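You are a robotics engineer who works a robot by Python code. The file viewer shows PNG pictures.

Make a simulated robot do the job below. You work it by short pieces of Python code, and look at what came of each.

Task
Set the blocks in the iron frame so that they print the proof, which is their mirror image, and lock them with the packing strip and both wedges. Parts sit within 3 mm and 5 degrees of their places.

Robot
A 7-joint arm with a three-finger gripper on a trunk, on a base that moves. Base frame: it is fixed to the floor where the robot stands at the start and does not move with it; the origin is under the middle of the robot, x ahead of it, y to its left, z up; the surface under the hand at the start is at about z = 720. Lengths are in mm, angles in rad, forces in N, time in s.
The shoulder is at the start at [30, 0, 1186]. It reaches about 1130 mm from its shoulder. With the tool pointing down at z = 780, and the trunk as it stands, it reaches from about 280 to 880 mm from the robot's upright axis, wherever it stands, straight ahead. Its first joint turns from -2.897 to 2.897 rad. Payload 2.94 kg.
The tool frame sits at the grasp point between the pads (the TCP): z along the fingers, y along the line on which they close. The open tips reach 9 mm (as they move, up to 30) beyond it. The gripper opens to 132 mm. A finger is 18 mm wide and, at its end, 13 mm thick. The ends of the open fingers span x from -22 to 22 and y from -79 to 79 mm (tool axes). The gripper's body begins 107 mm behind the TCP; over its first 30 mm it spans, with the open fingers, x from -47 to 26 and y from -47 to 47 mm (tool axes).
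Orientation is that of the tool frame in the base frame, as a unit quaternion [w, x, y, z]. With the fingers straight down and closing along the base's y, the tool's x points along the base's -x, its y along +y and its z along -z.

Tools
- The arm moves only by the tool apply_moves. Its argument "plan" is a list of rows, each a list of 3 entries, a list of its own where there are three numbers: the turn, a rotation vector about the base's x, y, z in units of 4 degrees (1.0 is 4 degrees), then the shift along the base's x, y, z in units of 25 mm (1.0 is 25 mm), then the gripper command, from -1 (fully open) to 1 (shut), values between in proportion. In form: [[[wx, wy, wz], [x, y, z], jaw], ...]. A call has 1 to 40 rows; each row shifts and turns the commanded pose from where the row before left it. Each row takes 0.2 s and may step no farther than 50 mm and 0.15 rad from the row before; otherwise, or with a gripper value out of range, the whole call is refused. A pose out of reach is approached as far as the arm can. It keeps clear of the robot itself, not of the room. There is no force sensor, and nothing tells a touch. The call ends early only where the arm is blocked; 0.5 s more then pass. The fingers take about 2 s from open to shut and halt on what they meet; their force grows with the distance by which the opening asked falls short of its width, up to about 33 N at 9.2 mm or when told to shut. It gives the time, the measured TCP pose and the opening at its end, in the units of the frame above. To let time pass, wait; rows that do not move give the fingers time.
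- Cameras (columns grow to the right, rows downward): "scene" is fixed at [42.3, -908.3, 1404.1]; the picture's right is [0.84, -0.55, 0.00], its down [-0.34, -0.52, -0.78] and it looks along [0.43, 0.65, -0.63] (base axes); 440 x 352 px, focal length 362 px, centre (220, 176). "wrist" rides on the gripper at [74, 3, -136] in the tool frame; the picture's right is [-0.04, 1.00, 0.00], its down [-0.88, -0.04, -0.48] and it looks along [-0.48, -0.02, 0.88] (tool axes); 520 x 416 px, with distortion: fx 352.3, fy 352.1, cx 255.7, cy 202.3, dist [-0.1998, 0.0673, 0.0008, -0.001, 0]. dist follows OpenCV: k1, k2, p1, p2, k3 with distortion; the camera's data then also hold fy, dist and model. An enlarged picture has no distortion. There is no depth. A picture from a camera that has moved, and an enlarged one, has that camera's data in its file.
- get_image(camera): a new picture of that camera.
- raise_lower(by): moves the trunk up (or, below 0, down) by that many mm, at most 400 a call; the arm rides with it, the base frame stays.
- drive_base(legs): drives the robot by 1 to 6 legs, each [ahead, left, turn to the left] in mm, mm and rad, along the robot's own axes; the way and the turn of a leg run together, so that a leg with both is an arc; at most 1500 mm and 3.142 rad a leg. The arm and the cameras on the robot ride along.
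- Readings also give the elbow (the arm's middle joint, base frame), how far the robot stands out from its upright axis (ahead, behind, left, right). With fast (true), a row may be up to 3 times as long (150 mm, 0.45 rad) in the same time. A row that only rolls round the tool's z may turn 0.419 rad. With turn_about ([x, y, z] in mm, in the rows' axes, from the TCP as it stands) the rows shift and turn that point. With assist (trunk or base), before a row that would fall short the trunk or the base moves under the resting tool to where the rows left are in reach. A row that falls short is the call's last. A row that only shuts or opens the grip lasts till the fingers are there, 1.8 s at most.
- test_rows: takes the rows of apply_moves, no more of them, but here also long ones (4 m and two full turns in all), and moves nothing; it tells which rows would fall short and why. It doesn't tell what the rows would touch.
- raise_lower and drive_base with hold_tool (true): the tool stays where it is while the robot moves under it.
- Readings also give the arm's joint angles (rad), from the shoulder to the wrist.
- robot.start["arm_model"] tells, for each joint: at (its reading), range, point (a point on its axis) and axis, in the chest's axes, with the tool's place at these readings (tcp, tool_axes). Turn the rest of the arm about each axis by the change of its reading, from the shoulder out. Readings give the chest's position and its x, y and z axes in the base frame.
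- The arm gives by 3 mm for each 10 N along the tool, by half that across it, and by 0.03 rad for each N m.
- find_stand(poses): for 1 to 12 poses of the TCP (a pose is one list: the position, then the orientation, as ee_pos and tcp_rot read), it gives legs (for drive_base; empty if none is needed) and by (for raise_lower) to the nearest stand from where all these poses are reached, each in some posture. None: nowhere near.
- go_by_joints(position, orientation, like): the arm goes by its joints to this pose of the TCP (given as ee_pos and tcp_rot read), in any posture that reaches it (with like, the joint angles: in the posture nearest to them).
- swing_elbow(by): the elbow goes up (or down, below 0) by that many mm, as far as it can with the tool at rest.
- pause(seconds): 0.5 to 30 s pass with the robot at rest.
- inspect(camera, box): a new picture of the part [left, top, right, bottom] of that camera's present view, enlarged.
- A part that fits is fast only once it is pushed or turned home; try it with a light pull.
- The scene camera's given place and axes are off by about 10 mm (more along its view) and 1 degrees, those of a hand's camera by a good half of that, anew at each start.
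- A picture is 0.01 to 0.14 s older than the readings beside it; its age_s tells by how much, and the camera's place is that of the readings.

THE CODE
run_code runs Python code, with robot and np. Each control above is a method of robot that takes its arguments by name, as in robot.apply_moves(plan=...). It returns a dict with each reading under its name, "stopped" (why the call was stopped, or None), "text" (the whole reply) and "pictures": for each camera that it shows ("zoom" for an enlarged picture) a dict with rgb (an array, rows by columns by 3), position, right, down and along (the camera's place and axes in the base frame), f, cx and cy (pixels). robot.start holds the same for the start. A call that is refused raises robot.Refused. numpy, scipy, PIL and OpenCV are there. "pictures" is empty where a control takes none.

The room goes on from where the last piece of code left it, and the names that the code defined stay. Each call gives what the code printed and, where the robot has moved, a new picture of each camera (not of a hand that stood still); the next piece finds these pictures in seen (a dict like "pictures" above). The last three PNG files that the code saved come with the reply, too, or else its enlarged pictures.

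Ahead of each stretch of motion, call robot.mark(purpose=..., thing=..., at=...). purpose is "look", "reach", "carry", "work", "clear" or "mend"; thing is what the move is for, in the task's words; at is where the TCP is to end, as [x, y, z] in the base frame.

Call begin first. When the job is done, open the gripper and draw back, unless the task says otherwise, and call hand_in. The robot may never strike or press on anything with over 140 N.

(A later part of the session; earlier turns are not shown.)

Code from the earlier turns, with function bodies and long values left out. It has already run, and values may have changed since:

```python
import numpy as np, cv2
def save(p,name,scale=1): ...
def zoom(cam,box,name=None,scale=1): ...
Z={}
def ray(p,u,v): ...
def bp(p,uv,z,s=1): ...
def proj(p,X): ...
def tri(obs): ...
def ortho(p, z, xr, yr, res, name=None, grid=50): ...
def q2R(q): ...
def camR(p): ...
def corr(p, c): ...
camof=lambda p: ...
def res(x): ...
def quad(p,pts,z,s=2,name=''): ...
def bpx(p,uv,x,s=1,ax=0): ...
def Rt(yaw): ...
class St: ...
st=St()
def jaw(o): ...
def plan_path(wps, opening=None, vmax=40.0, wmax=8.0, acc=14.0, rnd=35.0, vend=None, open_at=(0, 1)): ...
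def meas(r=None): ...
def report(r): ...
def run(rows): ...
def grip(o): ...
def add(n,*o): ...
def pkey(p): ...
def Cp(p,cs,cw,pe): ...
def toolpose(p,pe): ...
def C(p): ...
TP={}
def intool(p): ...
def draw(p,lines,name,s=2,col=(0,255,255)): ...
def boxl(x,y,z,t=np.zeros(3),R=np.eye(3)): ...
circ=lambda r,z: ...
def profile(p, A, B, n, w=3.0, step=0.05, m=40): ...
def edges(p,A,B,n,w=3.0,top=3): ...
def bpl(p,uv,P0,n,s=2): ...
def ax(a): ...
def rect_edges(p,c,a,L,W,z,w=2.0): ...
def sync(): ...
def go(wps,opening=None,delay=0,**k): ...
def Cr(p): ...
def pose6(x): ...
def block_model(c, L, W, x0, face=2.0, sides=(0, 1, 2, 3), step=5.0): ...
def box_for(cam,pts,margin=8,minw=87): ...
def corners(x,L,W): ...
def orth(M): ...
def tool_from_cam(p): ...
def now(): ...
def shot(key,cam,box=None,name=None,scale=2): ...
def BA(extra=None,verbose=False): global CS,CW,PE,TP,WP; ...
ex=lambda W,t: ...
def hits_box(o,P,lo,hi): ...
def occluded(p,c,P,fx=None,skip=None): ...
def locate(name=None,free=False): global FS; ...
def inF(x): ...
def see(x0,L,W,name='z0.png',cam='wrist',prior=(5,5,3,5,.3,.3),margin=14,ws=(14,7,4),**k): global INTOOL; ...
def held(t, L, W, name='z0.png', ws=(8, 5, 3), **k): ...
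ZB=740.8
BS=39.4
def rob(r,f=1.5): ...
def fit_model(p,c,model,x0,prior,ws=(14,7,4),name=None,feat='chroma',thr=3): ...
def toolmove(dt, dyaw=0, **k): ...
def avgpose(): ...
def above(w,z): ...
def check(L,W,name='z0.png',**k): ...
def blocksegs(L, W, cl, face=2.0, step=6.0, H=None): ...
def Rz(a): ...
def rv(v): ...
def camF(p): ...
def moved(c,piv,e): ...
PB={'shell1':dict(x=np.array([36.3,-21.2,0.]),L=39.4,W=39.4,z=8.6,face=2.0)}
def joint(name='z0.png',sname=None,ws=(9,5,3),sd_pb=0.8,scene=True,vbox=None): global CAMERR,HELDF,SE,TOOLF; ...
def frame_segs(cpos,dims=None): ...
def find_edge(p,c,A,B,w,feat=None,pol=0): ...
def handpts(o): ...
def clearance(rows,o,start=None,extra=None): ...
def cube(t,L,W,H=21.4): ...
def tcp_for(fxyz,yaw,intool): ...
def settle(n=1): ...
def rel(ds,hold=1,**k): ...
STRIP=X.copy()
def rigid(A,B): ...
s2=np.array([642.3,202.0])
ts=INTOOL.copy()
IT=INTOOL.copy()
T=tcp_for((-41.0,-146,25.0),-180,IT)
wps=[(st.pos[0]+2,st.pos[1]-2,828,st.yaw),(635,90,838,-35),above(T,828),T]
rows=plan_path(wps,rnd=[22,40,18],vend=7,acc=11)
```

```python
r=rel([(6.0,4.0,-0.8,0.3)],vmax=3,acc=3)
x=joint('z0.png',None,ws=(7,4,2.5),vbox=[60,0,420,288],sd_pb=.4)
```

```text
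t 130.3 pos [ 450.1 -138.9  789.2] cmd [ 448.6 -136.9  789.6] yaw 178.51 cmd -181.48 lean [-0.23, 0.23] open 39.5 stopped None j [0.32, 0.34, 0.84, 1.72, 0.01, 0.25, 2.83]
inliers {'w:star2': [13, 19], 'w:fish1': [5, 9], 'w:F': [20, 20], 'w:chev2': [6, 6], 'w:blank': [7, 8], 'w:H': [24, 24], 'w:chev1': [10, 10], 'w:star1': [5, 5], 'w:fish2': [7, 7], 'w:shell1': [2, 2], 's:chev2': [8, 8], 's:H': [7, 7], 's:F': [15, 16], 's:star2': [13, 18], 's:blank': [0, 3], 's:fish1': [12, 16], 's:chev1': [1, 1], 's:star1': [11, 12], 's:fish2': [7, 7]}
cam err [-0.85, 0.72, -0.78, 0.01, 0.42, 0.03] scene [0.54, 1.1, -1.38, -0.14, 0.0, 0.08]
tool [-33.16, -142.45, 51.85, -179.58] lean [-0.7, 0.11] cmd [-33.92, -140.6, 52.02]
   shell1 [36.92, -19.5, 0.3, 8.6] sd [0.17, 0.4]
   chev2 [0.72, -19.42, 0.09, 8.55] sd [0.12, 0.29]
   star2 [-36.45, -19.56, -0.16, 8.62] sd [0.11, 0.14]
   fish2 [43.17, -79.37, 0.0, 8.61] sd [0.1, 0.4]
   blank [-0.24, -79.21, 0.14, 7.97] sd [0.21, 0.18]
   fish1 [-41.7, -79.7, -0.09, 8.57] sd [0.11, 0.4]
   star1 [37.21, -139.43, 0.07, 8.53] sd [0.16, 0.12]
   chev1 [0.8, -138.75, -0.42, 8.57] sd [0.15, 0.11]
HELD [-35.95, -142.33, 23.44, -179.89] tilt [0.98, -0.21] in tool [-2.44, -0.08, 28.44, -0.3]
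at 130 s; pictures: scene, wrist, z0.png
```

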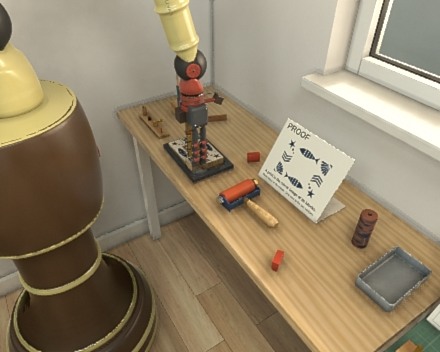

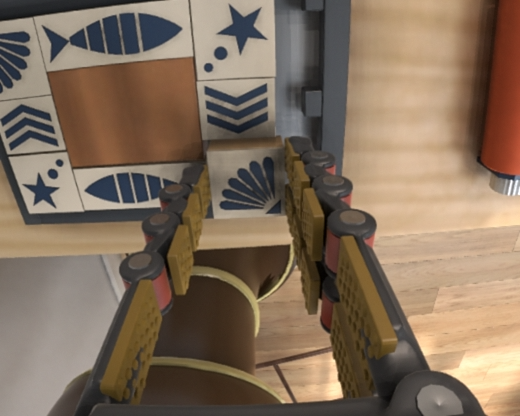

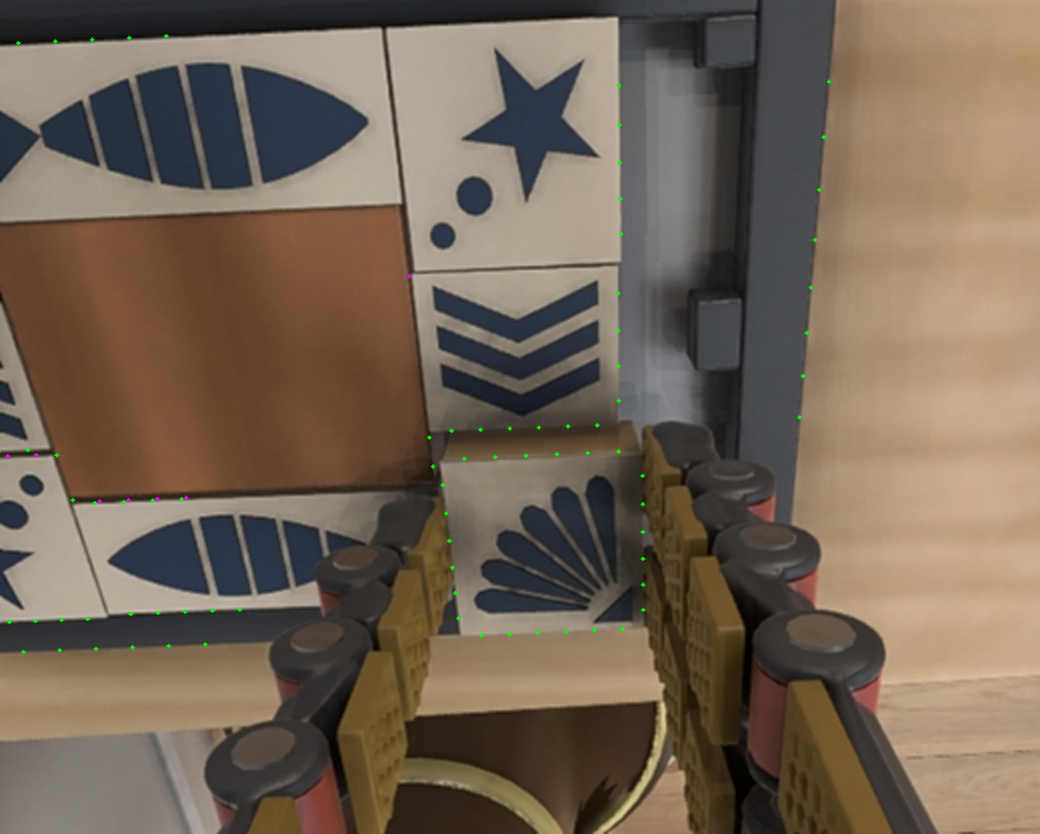

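```python
r=rel([(1.4,0.3,0,-0.1),(1.3,1.0,-4.5,-0.1)],vmax=2,acc=2,rnd=0.5)
x=joint('z0.png',None,ws=(7,4,2.5),vbox=[60,0,420,288],sd_pb=.4)
```

```text
t 131.4 pos [ 450.9 -138.2  786.4] cmd [ 449.9 -135.9  785.1] yaw 178.51 cmd -181.58 lean [-0.23, 0.23] open 39.5 stopped None j [0.32, 0.35, 0.84, 1.71, 0.01, 0.25, 2.84]
inliers {'w:star2': [12, 18], 'w:fish1': [5, 5], 'w:F': [24, 24], 'w:chev2': [6, 6], 'w:blank': [2, 2], 'w:H': [23, 24], 'w:chev1': [4, 4], 'w:star1': [6, 6], 'w:fish2': [21, 21], 'w:shell1': [3, 3], 's:chev2': [8, 8], 's:H': [7, 7], 's:F': [15, 16], 's:star2': [13, 18], 's:fish1': [12, 12], 's:chev1': [1, 1], 's:star1': [12, 12], 's:fish2': [6, 6]}
cam err [-0.97, 1.18, -0.45, 0.13, 0.65, 0.23] scene [0.86, 1.51, -1.81, -0.13, 0.03, 0.07]
tool [-31.23, -140.97, 47.95, -179.63] lean [-0.91, 0.25] cmd [-32.62, -139.6, 47.52]
   shell1 [37.07, -19.07, 0.1, 8.64] sd [0.17, 0.23]
   chev2 [0.85, -19.51, 0.09, 8.51] sd [0.11, 0.29]
   star2 [-36.38, -19.7, -0.34, 8.64] sd [0.11, 0.14]
   fish2 [42.89, -79.37, -0.05, 8.83] sd [0.1, 0.4]
   blank [-0.24, -79.28, 0.23, 7.83] sd [0.4, 0.23]
   fish1 [-41.58, -79.7, -0.1, 8.51] sd [0.11, 0.4]
   star1 [37.26, -139.57, 0.2, 8.52] sd [0.16, 0.11]
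   chev1 [0.8, -138.84, -0.17, 8.59] sd [0.4, 0.1]
HELD [-34.07, -140.8, 19.69, -179.96] tilt [1.2, -0.34] in tool [-2.39, -0.06, 28.3, -0.32]
at 131 s; pictures: scene, wrist, z0.png
```

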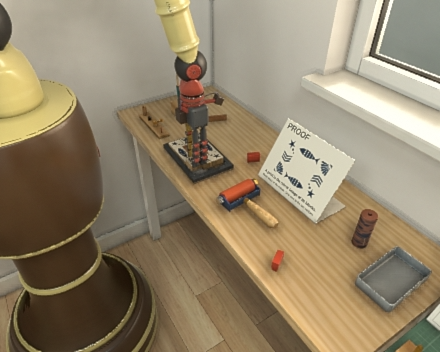

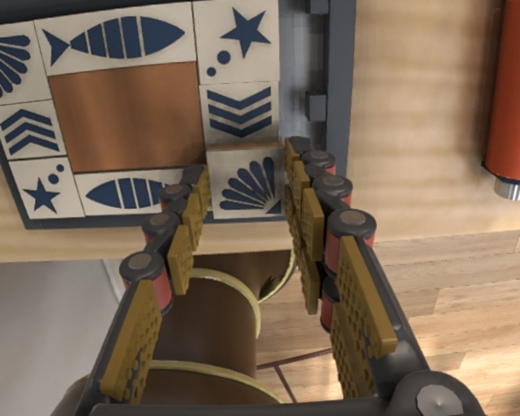

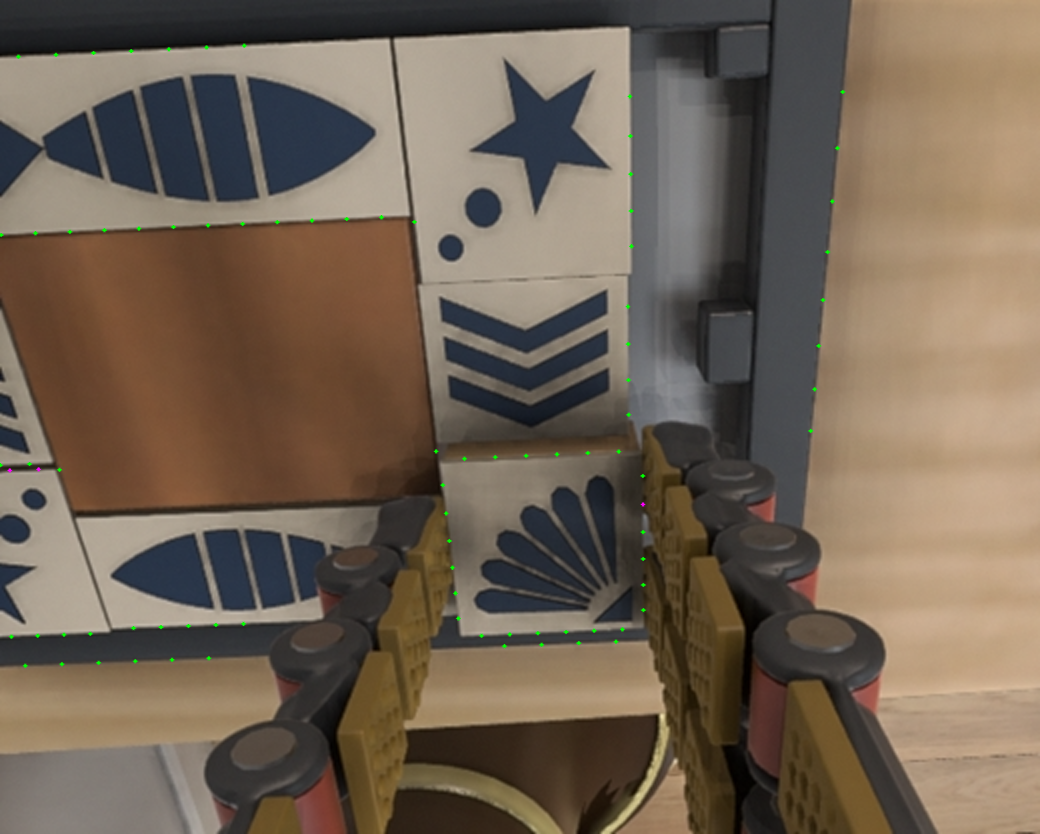

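```python
r=rel([(-1.4,1.9,-5.9)],vmax=3,acc=3)
PB['chev1']['x'][0]=1.2; PB['blank']['x'][0]=0.9
x=joint('z0.png',None,ws=(7,4,2.5),vbox=[60,0,420,288],sd_pb=.4)
```

```text
t 132.5 pos [ 449.4 -137.   781.2] cmd [ 448.6 -134.   779.2] yaw 178.40 cmd -181.58 lean [0.0, 0.23] open 39.5 stopped None j [0.32, 0.35, 0.85, 1.71, 0.02, 0.23, 2.83]
inliers {'w:star2': [17, 18], 'w:fish1': [5, 5], 'w:F': [25, 25], 'w:chev2': [6, 6], 'w:blank': [2, 4], 'w:H': [23, 24], 'w:chev1': [10, 10], 'w:star1': [5, 5], 'w:fish2': [6, 6], 'w:shell1': [1, 1], 's:chev2': [7, 7], 's:H': [7, 7], 's:F': [16, 19], 's:star2': [18, 18], 's:fish1': [12, 12], 's:chev1': [1, 1], 's:star1': [12, 12], 's:fish2': [6, 6]}
cam err [-1.69, -0.09, -0.55, 0.03, 0.21, 0.17] scene [0.98, 1.95, -1.97, -0.12, 0.04, 0.09]
tool [-33.93, -139.75, 42.52, -179.63] lean [-0.2, 0.13] cmd [-34.02, -137.7, 41.62]
   shell1 [36.9, -19.07, -0.08, 8.6] sd [0.21, 0.4]
   chev2 [0.63, -19.54, 0.1, 8.67] sd [0.11, 0.29]
   star2 [-36.26, -19.63, -0.06, 8.72] sd [0.11, 0.14]
   fish2 [43.08, -79.37, 0.07, 8.64] sd [0.1, 0.4]
   blank [0.9, -79.22, -0.02, 7.86] sd [0.4, 0.15]
   fish1 [-41.62, -79.7, -0.01, 8.59] sd [0.1, 0.4]
   star1 [37.27, -139.35, 0.15, 8.54] sd [0.16, 0.11]
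   chev1 [1.21, -138.64, 0.04, 8.6] sd [0.12, 0.1]
HELD [-36.34, -139.67, 14.41, 179.98] tilt [0.34, -0.27] in tool [-2.32, -0.03, 28.12, -0.39]
at 133 s; pictures: scene, wrist, z0.png
```

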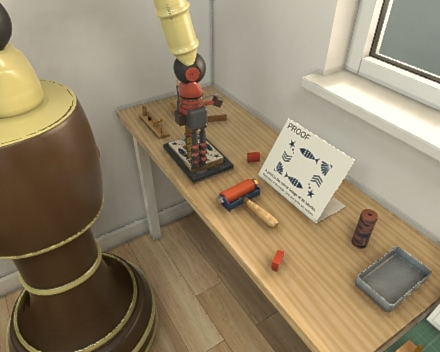

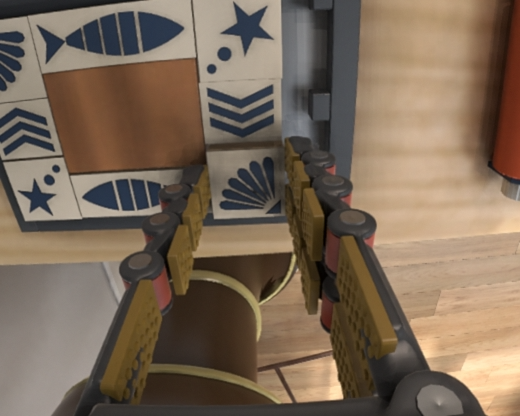

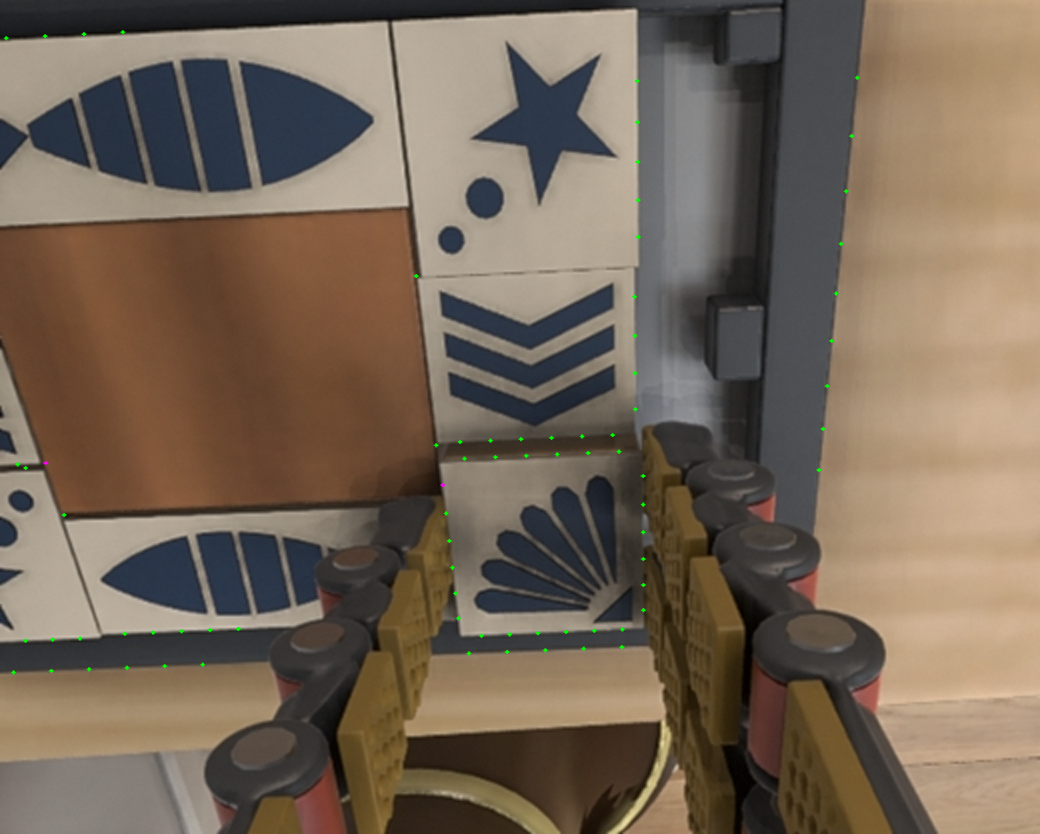

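```python
robot.mark(purpose='clear',thing='shell block',at=[449,-134,820])
r=grip(46)
PB['shell2']=dict(x=np.array([-36.2,-139.6,0]),L=BS,W=BS,z=8.6,face=2.0,sdz=1.5); HB=None
x=joint('z0.png','z1.png',ws=(6,4,2.5),vbox=[60,0,420,288],sd_pb=.4); PB['shell2']['sdz']=.15
shot('w15','wrist',[255,0,385,135],'z2.png')
```

```text
t 133.3 pos [ 447.4 -135.8  779.7] cmd [ 448.6 -134.   779.2] yaw 178.40 cmd -181.58 lean [-0.11, 0.23] open 46.0 stopped None j [0.32, 0.35, 0.85, 1.71, 0.02, 0.23, 2.83]
inliers {'w:star2': [15, 15], 'w:fish1': [4, 4], 'w:F': [24, 24], 'w:chev2': [3, 3], 'w:blank': [2, 4], 'w:chev1': [10, 10], 'w:shell2': [18, 19], 'w:star1': [5, 5], 'w:fish2': [4, 4], 'w:shell1': [1, 1], 's:chev2': [2, 2], 's:shell2': [6, 6], 's:F': [16, 17], 's:star2': [12, 14], 's:fish1': [12, 12], 's:chev1': [1, 1], 's:star1': [12, 12], 's:fish2': [7, 7]}
cam err [-1.88, 1.19, -1.18, 0.09, 0.08, 0.24] scene [1.08, 2.14, -2.1, -0.14, 0.03, 0.07]
tool [-34.99, -140.41, 41.87, -179.66] lean [-0.14, 0.21] cmd [-34.02, -137.7, 41.62]
   shell1 [36.84, -19.07, -0.15, 8.6] sd [0.21, 0.4]
   chev2 [0.56, -19.55, -0.07, 8.63] sd [0.15, 0.33]
   star2 [-36.38, -19.58, 0.12, 8.68] sd [0.11, 0.15]
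   fish2 [43.07, -79.37, 0.2, 8.63] sd [0.11, 0.4]
   blank [0.9, -79.27, 0.08, 7.85] sd [0.4, 0.16]
   fish1 [-41.62, -79.7, 0.02, 8.61] sd [0.11, 0.4]
   star1 [37.26, -139.35, 0.13, 8.55] sd [0.17, 0.12]
   chev1 [1.09, -138.66, 0.12, 8.62] sd [0.12, 0.1]
   shell2 [-36.07, -139.33, 0.79, 8.74] sd [0.1, 0.1]
at 133 s; pictures: scene, wrist, z0.png, z1.png, z2.png
```

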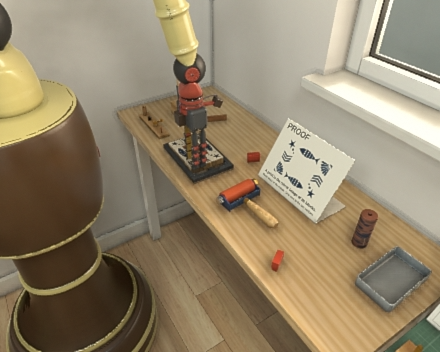

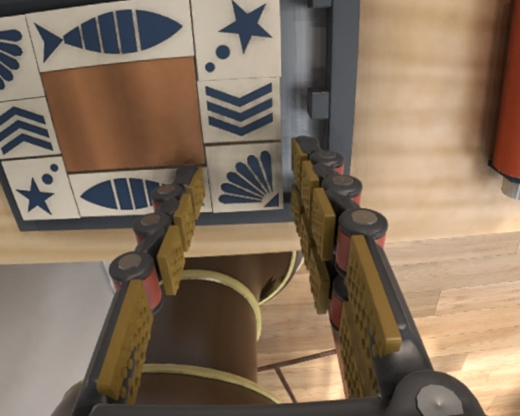

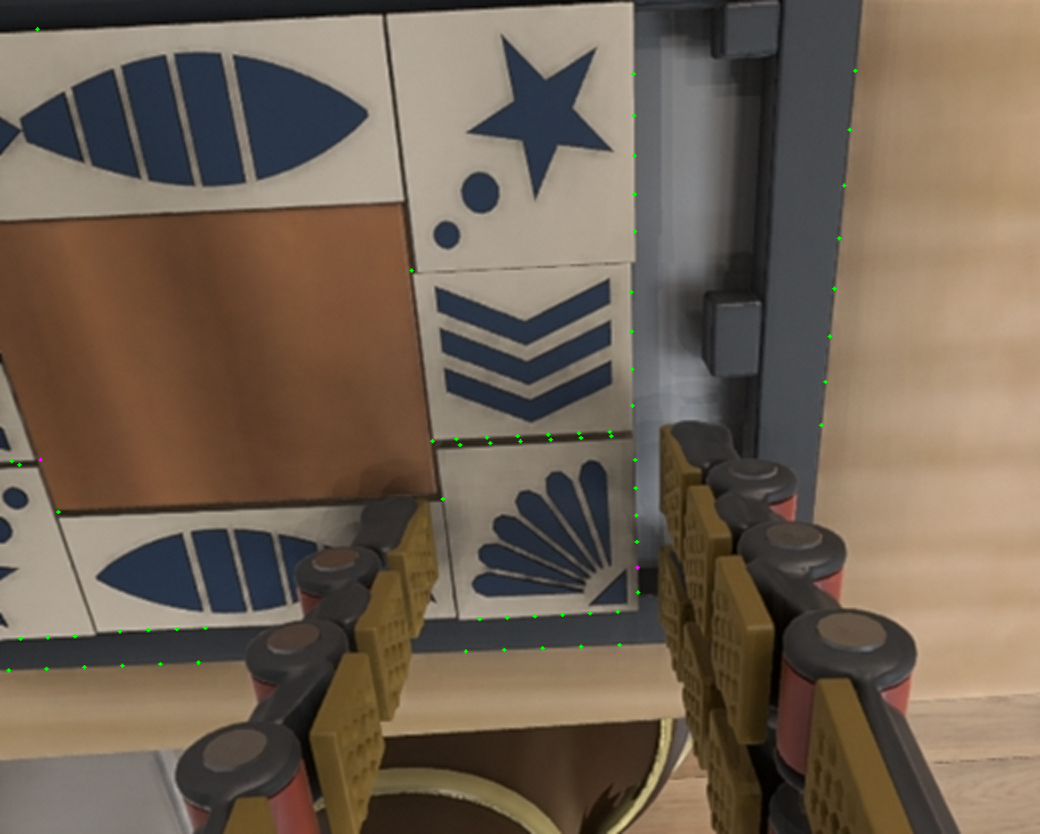

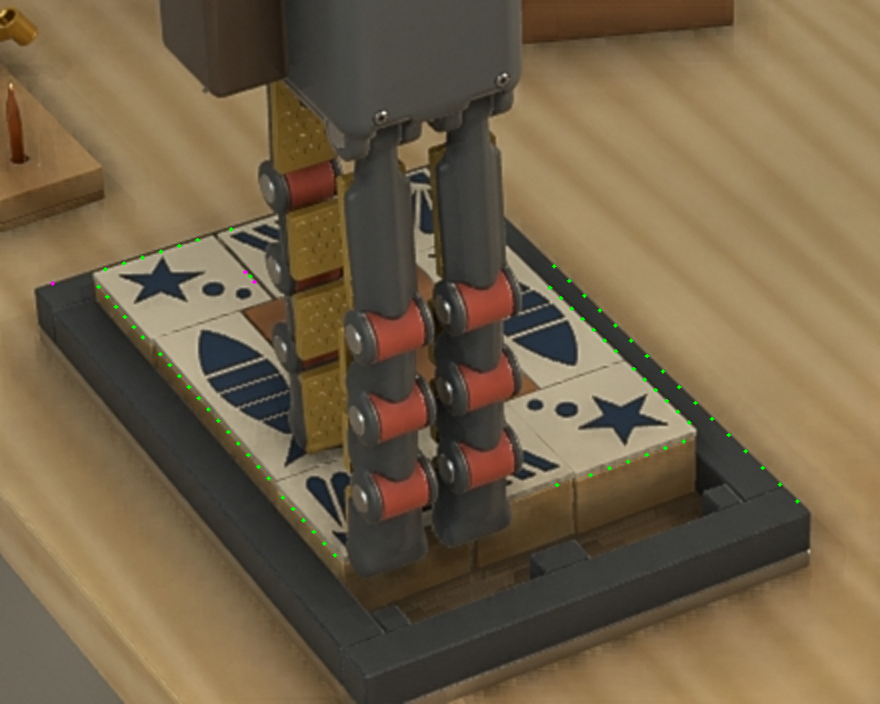

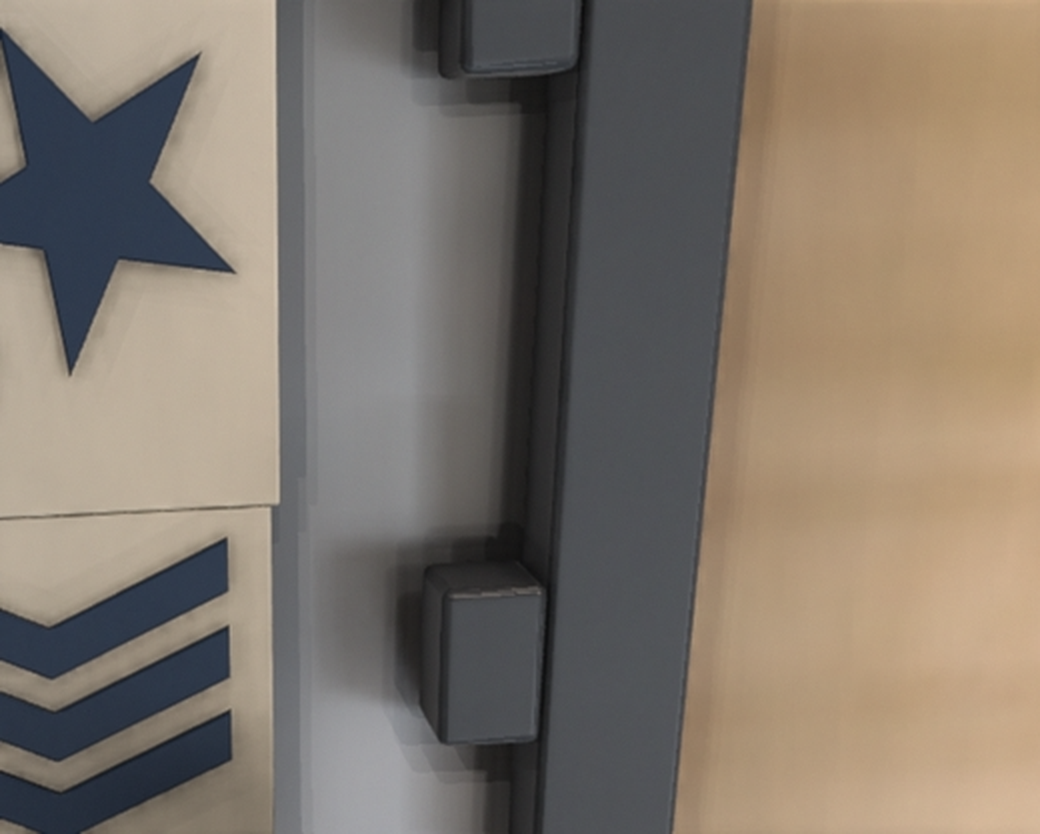

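```python
X=quad(Z['w10w'],[(635,283),(863,211),(838,681),(628,740)],749.2,name='wedge2'); W2=X.mean(0)
sp=STRIP.mean(0)
wps=[(st.pos[0],st.pos[1],818,st.yaw),(sp[0]-14,sp[1]-14,818,-22.7),(sp[0]-1,sp[1]+0.5,782,-22.7)]
rows=plan_path(wps,rnd=[22,20]); clearance(rows,40)
robot.mark(purpose='reach',thing='packing strip',at=[float(sp[0]),float(sp[1]),764.5])
r=go(wps,rnd=[22,20],opening=20,delay=4)
shot('w16','wrist',[150,20,370,260],'z0.png')
shot('w16b','wrist',[205,125,335,229],'z1.png')
```

```text
wedge2 centre [ 432.  -549.2  749.2] sides [15.2 38.9 15.4 38.7] dirs [ 121.    30.6  -59.7 -149.7]
    [[419.2, -565.6], [411.3, -552.5], [444.9, -532.8], [452.6, -546.1]]
{}
t 139.2 pos [645.7  84.7 782.2] cmd [645.9  86.3 782. ] yaw -22.84 cmd -22.70 lean [-0.02, -0.11] open 19.9 stopped None j [-0.14, 0.67, 0.63, 1.29, -0.0, 0.55, 0.54]
at 139 s; pictures: scene, wrist, z0.png, z1.png
```

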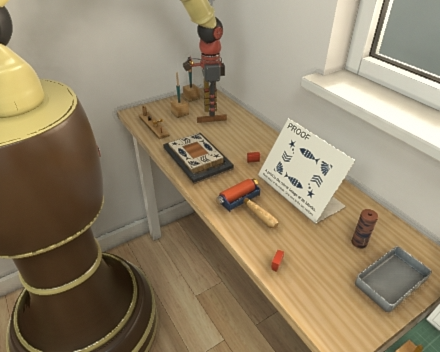

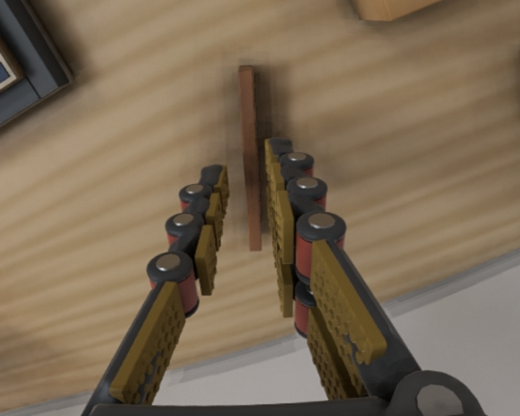

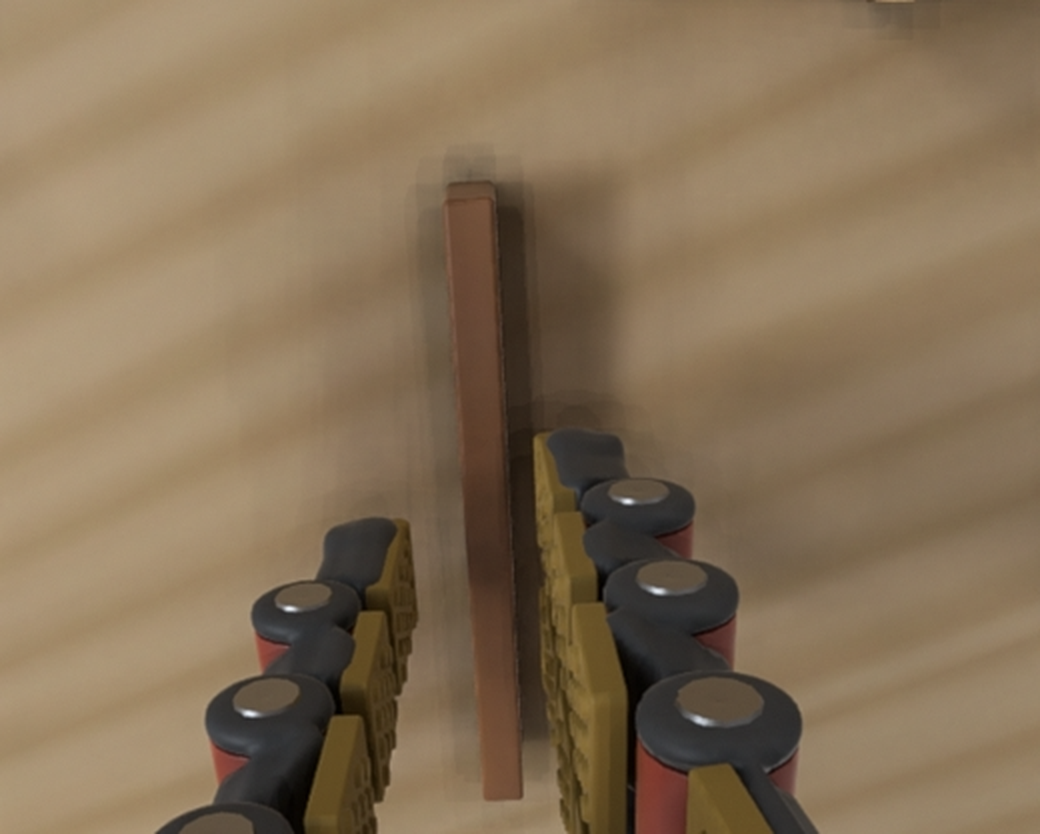

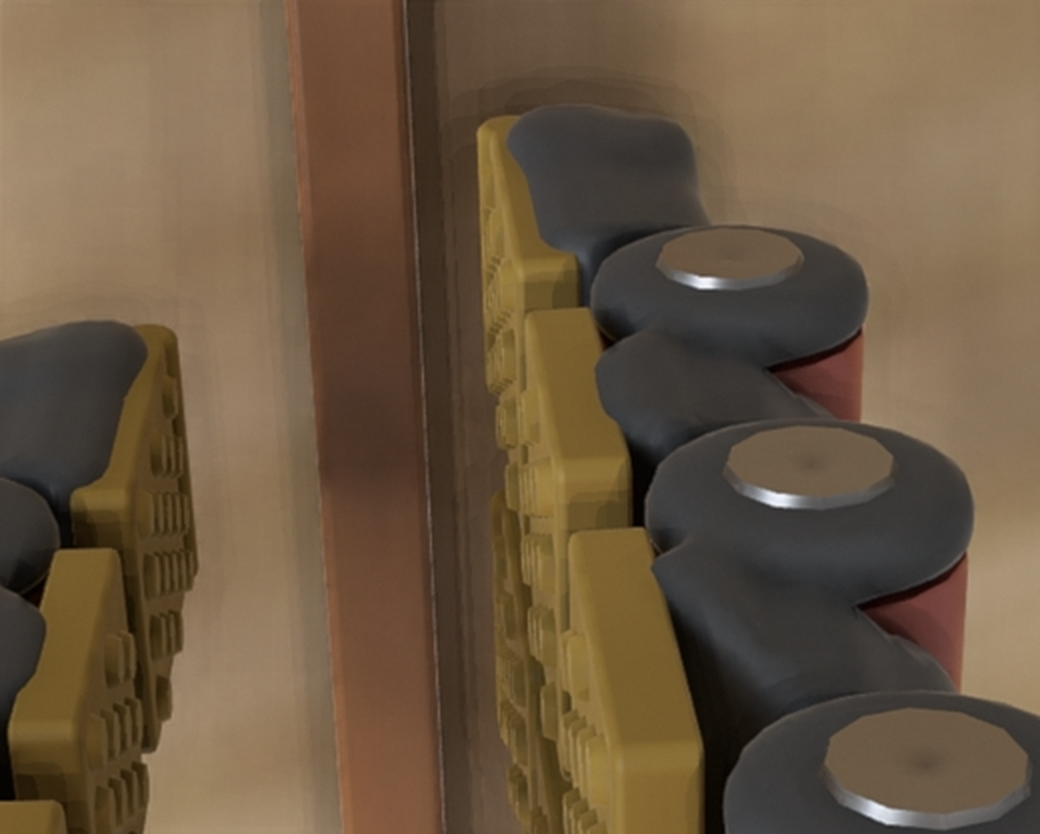

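```python
def tl(p):
    q=Cr(p); R=p['R']; q['position']=R.T@(q['position']-p['ee'])
    for a in ('right','down','along'): q[a]=R.T@q[a]
    return q
for k,uv in [('w1d',(633,288)),('w16b',(730,257))]: print(k,Z[k].get('opening'),np.round(bpx(tl(Z[k]),[uv],TP['pA3'][0],2),2).tolist())
X=bp(Cr(Z['w16']),[(444,200),(496,198),(523,799),(485,800)],740.6,2); p=Z['w16']
print([np.round(np.linalg.norm(X[i]-X[i-1]),2) for i in range(4)]); Xt=(X-p['ee'])@p['R']; print(np.round(Xt,2).tolist(),Xt.mean(0), p['ee'], st.last['ee_pos'])
shot('s16','scene',[175,95,248,153],'z0.png')
```

```text
w1d 56.2 [[23.32, 40.59, 1.6]]
w16b None [[23.32, 22.62, 1.22]]
[np.float64(110.05), np.float64(7.73), np.float64(110.12), np.float64(7.4)]
[[54.58, -1.65, 42.68], [54.47, 6.08, 42.65], [-55.65, 5.59, 42.59], [-55.47, -1.81, 42.61]] [-0.5  2.1 42.6] [647.4  85.5 783.2] [645.7, 84.7, 782.2]
at 139 s; pictures: z0.png
```

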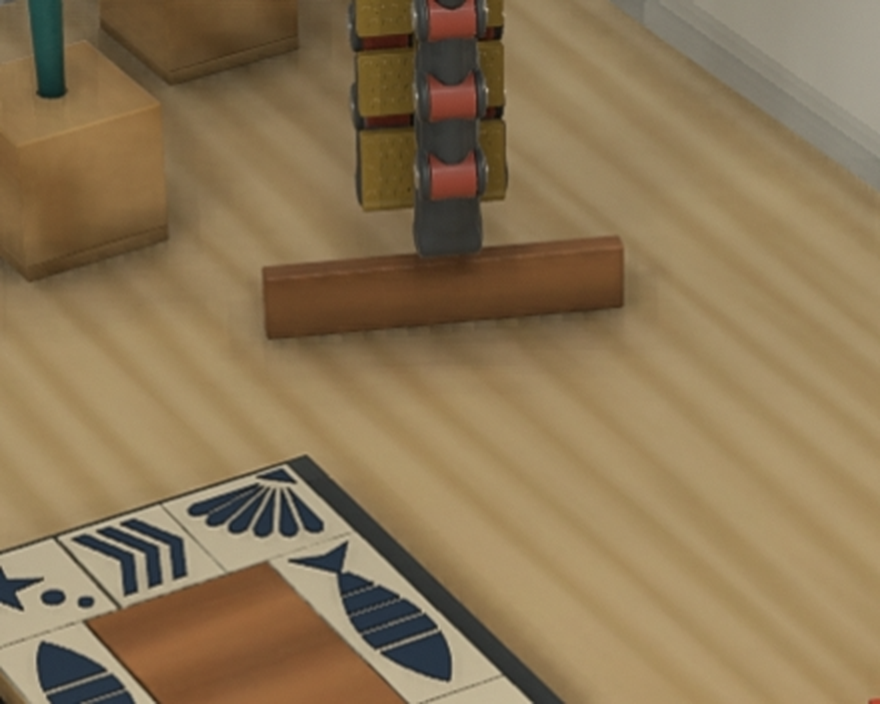

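```python
r=run(plan_path([np.r_[st.pos+Rt(st.yaw)@[-0.3,2.1,17.5],st.yaw-0.1]],vmax=12,acc=5)+settle())
r=grip(3.5)
shot('w17','wrist',[150,20,370,270],'z0.png')
shot('s17','scene',[175,95,248,153],'z1.png')
```

```text
t 140.4 pos [646.6  86.9 765.3] cmd [647.   88.1 764.5] yaw -22.84 cmd -22.80 lean [-0.02, -0.11] open 19.9 stopped None j [-0.14, 0.7, 0.64, 1.27, -0.0, 0.53, 0.54]
t 142.0 pos [647.5  86.8 766.2] cmd [647.   88.1 764.5] yaw -22.84 cmd -22.80 lean [-0.16, -0.2] open 7.9 stopped None j [-0.14, 0.7, 0.64, 1.26, -0.0, 0.53, 0.54]
at 142 s; pictures: scene, wrist, z0.png, z1.png
```

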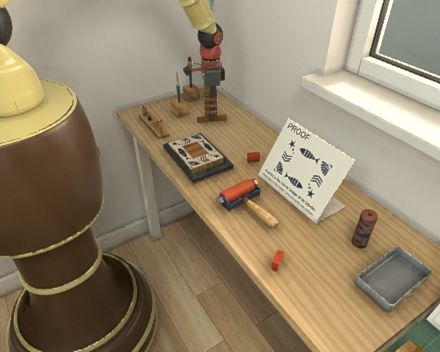

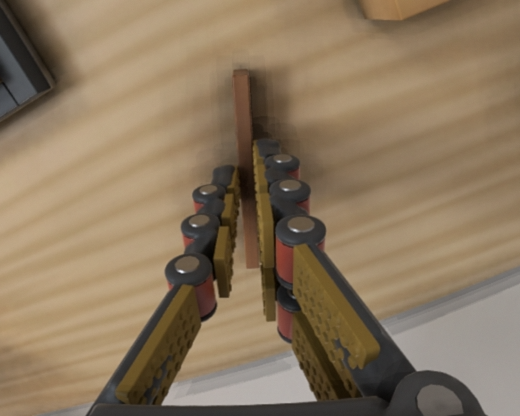

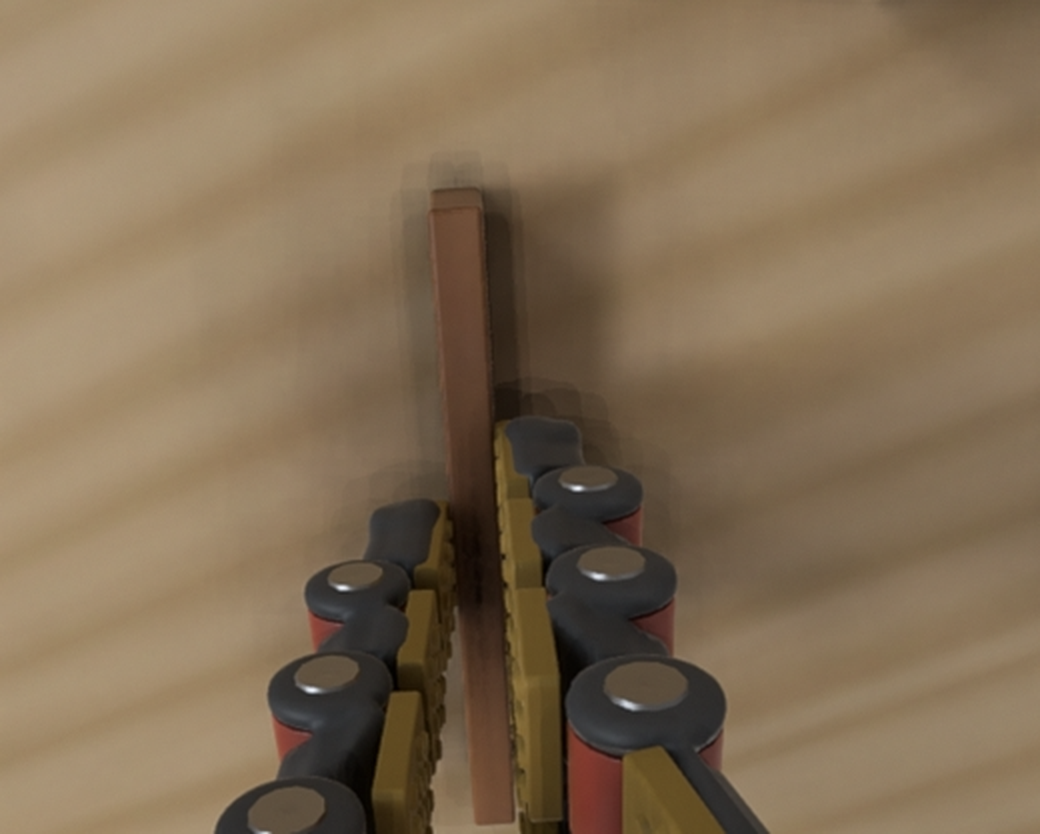

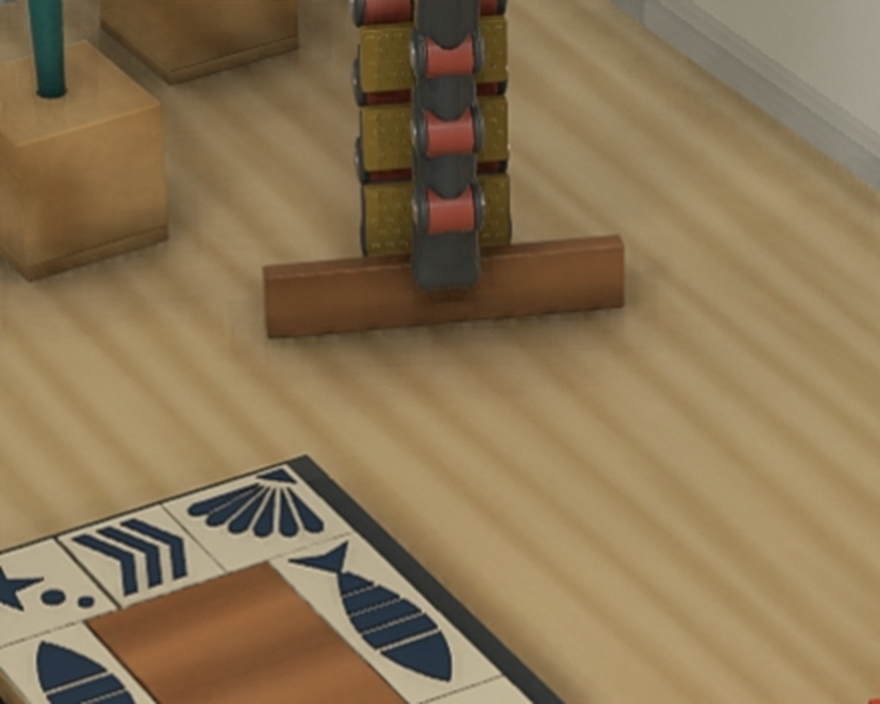

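```python
for z in (24,25,26):
    Xt=bp(tl(Z['w17']),[(430,210),(483,208),(513,823),(476,824)],z,2); print(z,np.round(Xt.mean(0),2),np.round(np.linalg.norm(Xt[:2].mean(0)-Xt[2:].mean(0)),2),np.round(Xt[:2].mean(0)[1]-Xt[2:].mean(0)[1],2))
print(Z['w17']['ee'],st.last['ee_pos'])
IT=np.array([-0.2,0,24.9,0.0])
T=tcp_for((0,-166.8,24.8),0,IT)
robot.mark(purpose='carry',thing='packing strip',at=[float(a) for a in tcp_for((0,-163.2,14.5),0,IT)[:3]])
wps=[(st.pos[0],st.pos[1],815,st.yaw),above(T,820),T]
rows=plan_path(wps,rnd=[25,20],vend=7,acc=11); clearance(rows,8,extra=cube(IT,110,7.5))
r=run(rows+settle())
HB=dict(t=IT.copy(),L=110.1,W=7.4,face=0.3,H=21.2); SE=np.zeros(6)
for n,v in dict(shell1=(36.4,-19.5,0),fish2=(42.5,-79.4,0),star1=(36.5,-139.35,0),shell2=(-36.1,-139.4,0.3)).items(): PB[n]['x']=np.array(v,float)
x=joint('z0.png','z1.png',ws=(7,4,2.5),vbox=[100,20,460,308],sd_pb=.4)
```

```text
24 [ 0.2  0.  24. ] 109.13 0.51
25 [-0.3 -0.  25. ] 109.8 0.51
26 [-0.7 -0.  26. ] 110.47 0.51
[647.9  87.6 764.6] [647.5, 86.8, 766.2]
{}
t 145.7 pos [ 481.2 -164.6  788. ] cmd [ 480.3 -162.5  786.9] yaw -2.18 cmd -2.08 lean [0.0, 0.11] open 7.9 stopped None j [0.35, 0.4, 0.8, 1.63, 0.01, 0.3, -0.32]
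inliers {'w:chev2': [4, 4], 'w:F': [16, 16], 'w:shell1': [12, 12], 'w:star2': [8, 8], 'w:blank': [1, 2], 'w:fish2': [1, 1], 'w:H': [19, 36], 'w:shell2': [14, 14], 'w:fish1': [12, 12], 'w:chev1': [2, 2], 's:chev2': [4, 9], 's:H': [20, 23], 's:shell2': [7, 7], 's:F': [9, 9], 's:shell1': [3, 3], 's:star2': [13, 17], 's:blank': [0, 1], 's:fish1': [12, 12], 's:star1': [3, 3]}
cam err [-0.11, 0.24, -1.25, 0.1, 0.06, 0.15] scene [0.23, 0.32, -0.81, -0.07, 0.09, 0.07]
tool [0.41, -165.78, 49.87, -0.1] lean [0.06, 0.2] cmd [-1.45, -165.24, 49.3]
   shell1 [36.46, -19.61, 0.0, 8.61] sd [0.16, 0.16]
   chev2 [-0.16, -19.45, -0.19, 8.62] sd [0.15, 0.28]
   star2 [-36.36, -19.26, -0.27, 8.66] sd [0.13, 0.22]
   fish2 [42.55, -79.4, -0.13, 8.61] sd [0.32, 0.4]
   blank [0.9, -79.12, -0.09, 7.86] sd [0.4, 0.26]
   fish1 [-41.63, -79.7, -0.1, 8.54] sd [0.12, 0.4]
   star1 [37.0, -139.35, -0.29, 8.65] sd [0.23, 0.4]
   chev1 [0.12, -138.67, 0.92, 8.55] sd [0.21, 0.4]
   shell2 [-36.13, -139.42, 0.73, 8.61] sd [0.15, 0.1]
HELD [1.02, -165.86, 24.85, -0.22] tilt [0.04, -0.16] in tool [-0.58, -0.17, 25.02, -0.13]
at 146 s; pictures: scene, wrist, z0.png, z1.png
```

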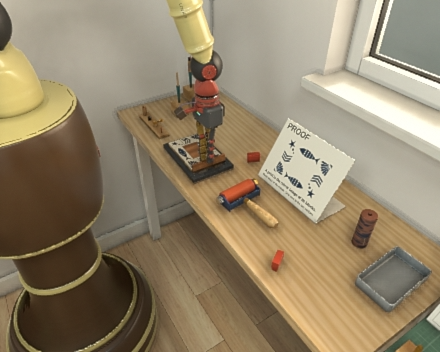

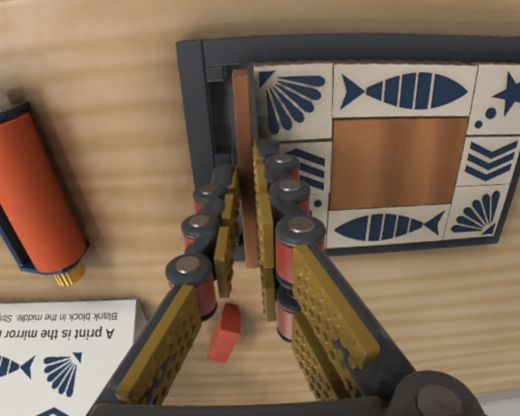

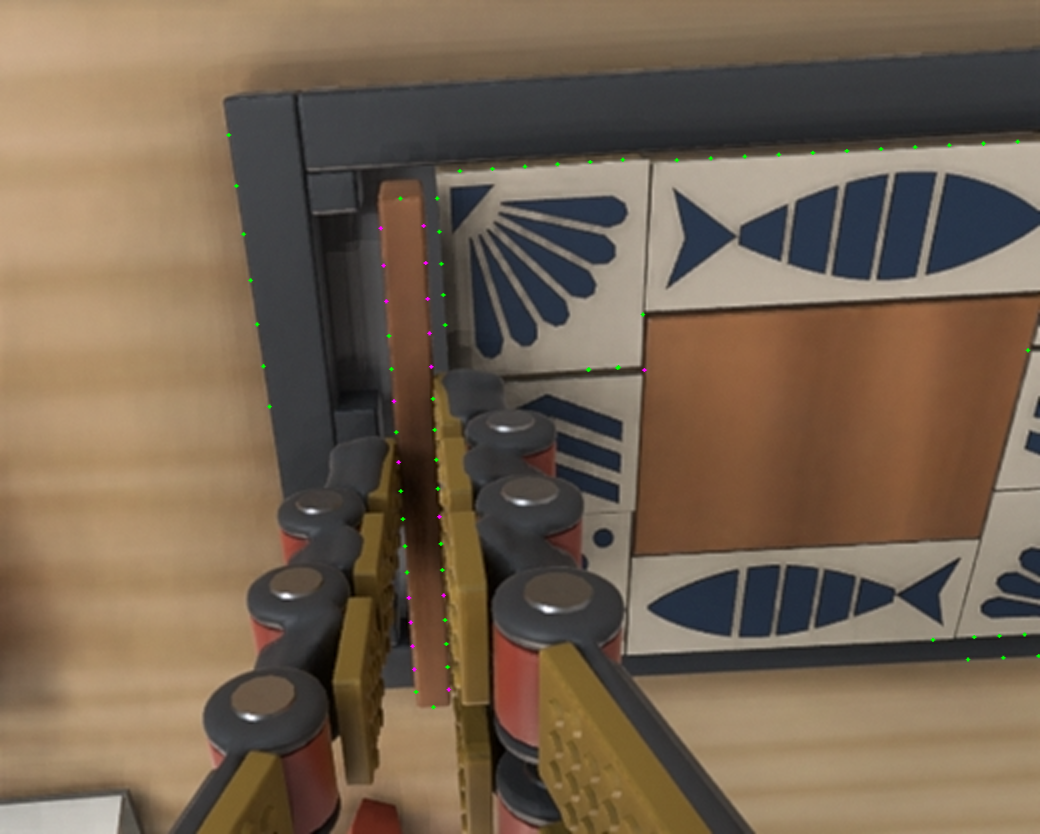

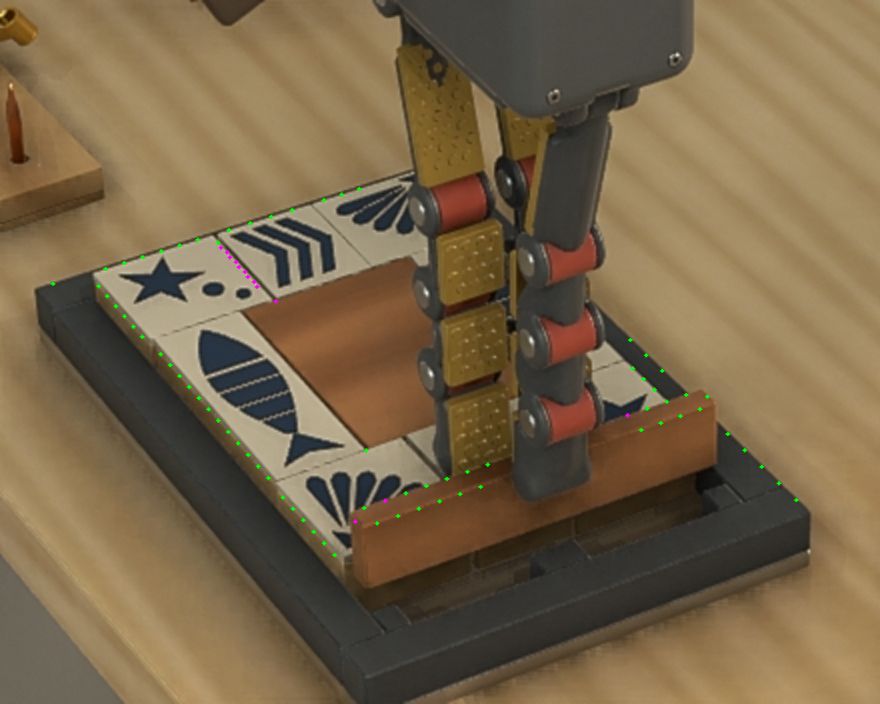

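```python
r=rel([(-1.1,0,-1,0.2),(-1.1,0.3,-6,0.2)],vmax=2.2,acc=2,rnd=0.6)
PB['chev2']['x']=np.array([0.8,-19.5,0]); PB['chev1']['x']=np.array([1.1,-138.7,0])
x=joint(None,'z1.png',ws=(7,4,2.5),sd_pb=.3)
shot('w18','wrist',[195,35,295,115],'z0.png')
```

```text
t 147.0 pos [ 479.5 -164.5  783. ] cmd [ 479.2 -162.2  780.9] yaw -2.18 cmd -1.88 lean [0.0, 0.11] open 7.9 stopped None j [0.35, 0.41, 0.81, 1.63, 0.01, 0.29, -0.33]
inliers {'w:fish2': [1, 1], 'w:F': [15, 15], 'w:shell1': [11, 11], 'w:H': [24, 36], 'w:shell2': [13, 13], 'w:star2': [8, 8], 'w:chev2': [2, 5], 'w:blank': [2, 3], 'w:fish1': [12, 12], 'w:chev1': [2, 2], 's:chev2': [10, 10], 's:H': [19, 23], 's:shell2': [7, 7], 's:F': [9, 11], 's:shell1': [2, 2], 's:star2': [16, 18], 's:blank': [0, 1], 's:fish1': [12, 12], 's:star1': [4, 4], 's:fish2': [1, 1]}
cam err [0.53, -0.75, 0.08, -0.05, -0.08, 0.23] scene [0.22, 0.48, -0.94, -0.08, 0.16, 0.14]
tool [-1.57, -166.04, 44.26, -0.15] lean [0.25, 0.13] cmd [-2.55, -164.94, 43.3]
   shell1 [36.44, -19.63, 0.03, 8.6] sd [0.15, 0.16]
   chev2 [0.48, -19.47, -0.01, 8.61] sd [0.15, 0.24]
   star2 [-36.43, -19.2, -0.16, 8.63] sd [0.13, 0.19]
   fish2 [42.73, -79.4, 0.23, 8.63] sd [0.2, 0.3]
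   blank [0.9, -79.15, -0.24, 7.85] sd [0.3, 0.14]
   fish1 [-41.7, -79.7, -0.08, 8.56] sd [0.11, 0.3]
   star1 [37.07, -139.35, -0.24, 8.61] sd [0.18, 0.3]
   chev1 [1.03, -138.7, 0.13, 8.59] sd [0.18, 0.3]
   shell2 [-36.17, -139.46, 0.85, 8.67] sd [0.13, 0.1]
HELD [-0.96, -166.17, 19.4, -0.22] tilt [0.01, -0.16] in tool [-0.5, -0.19, 24.86, -0.08]
at 147 s; pictures: scene, wrist, z1.png, z0.png
```

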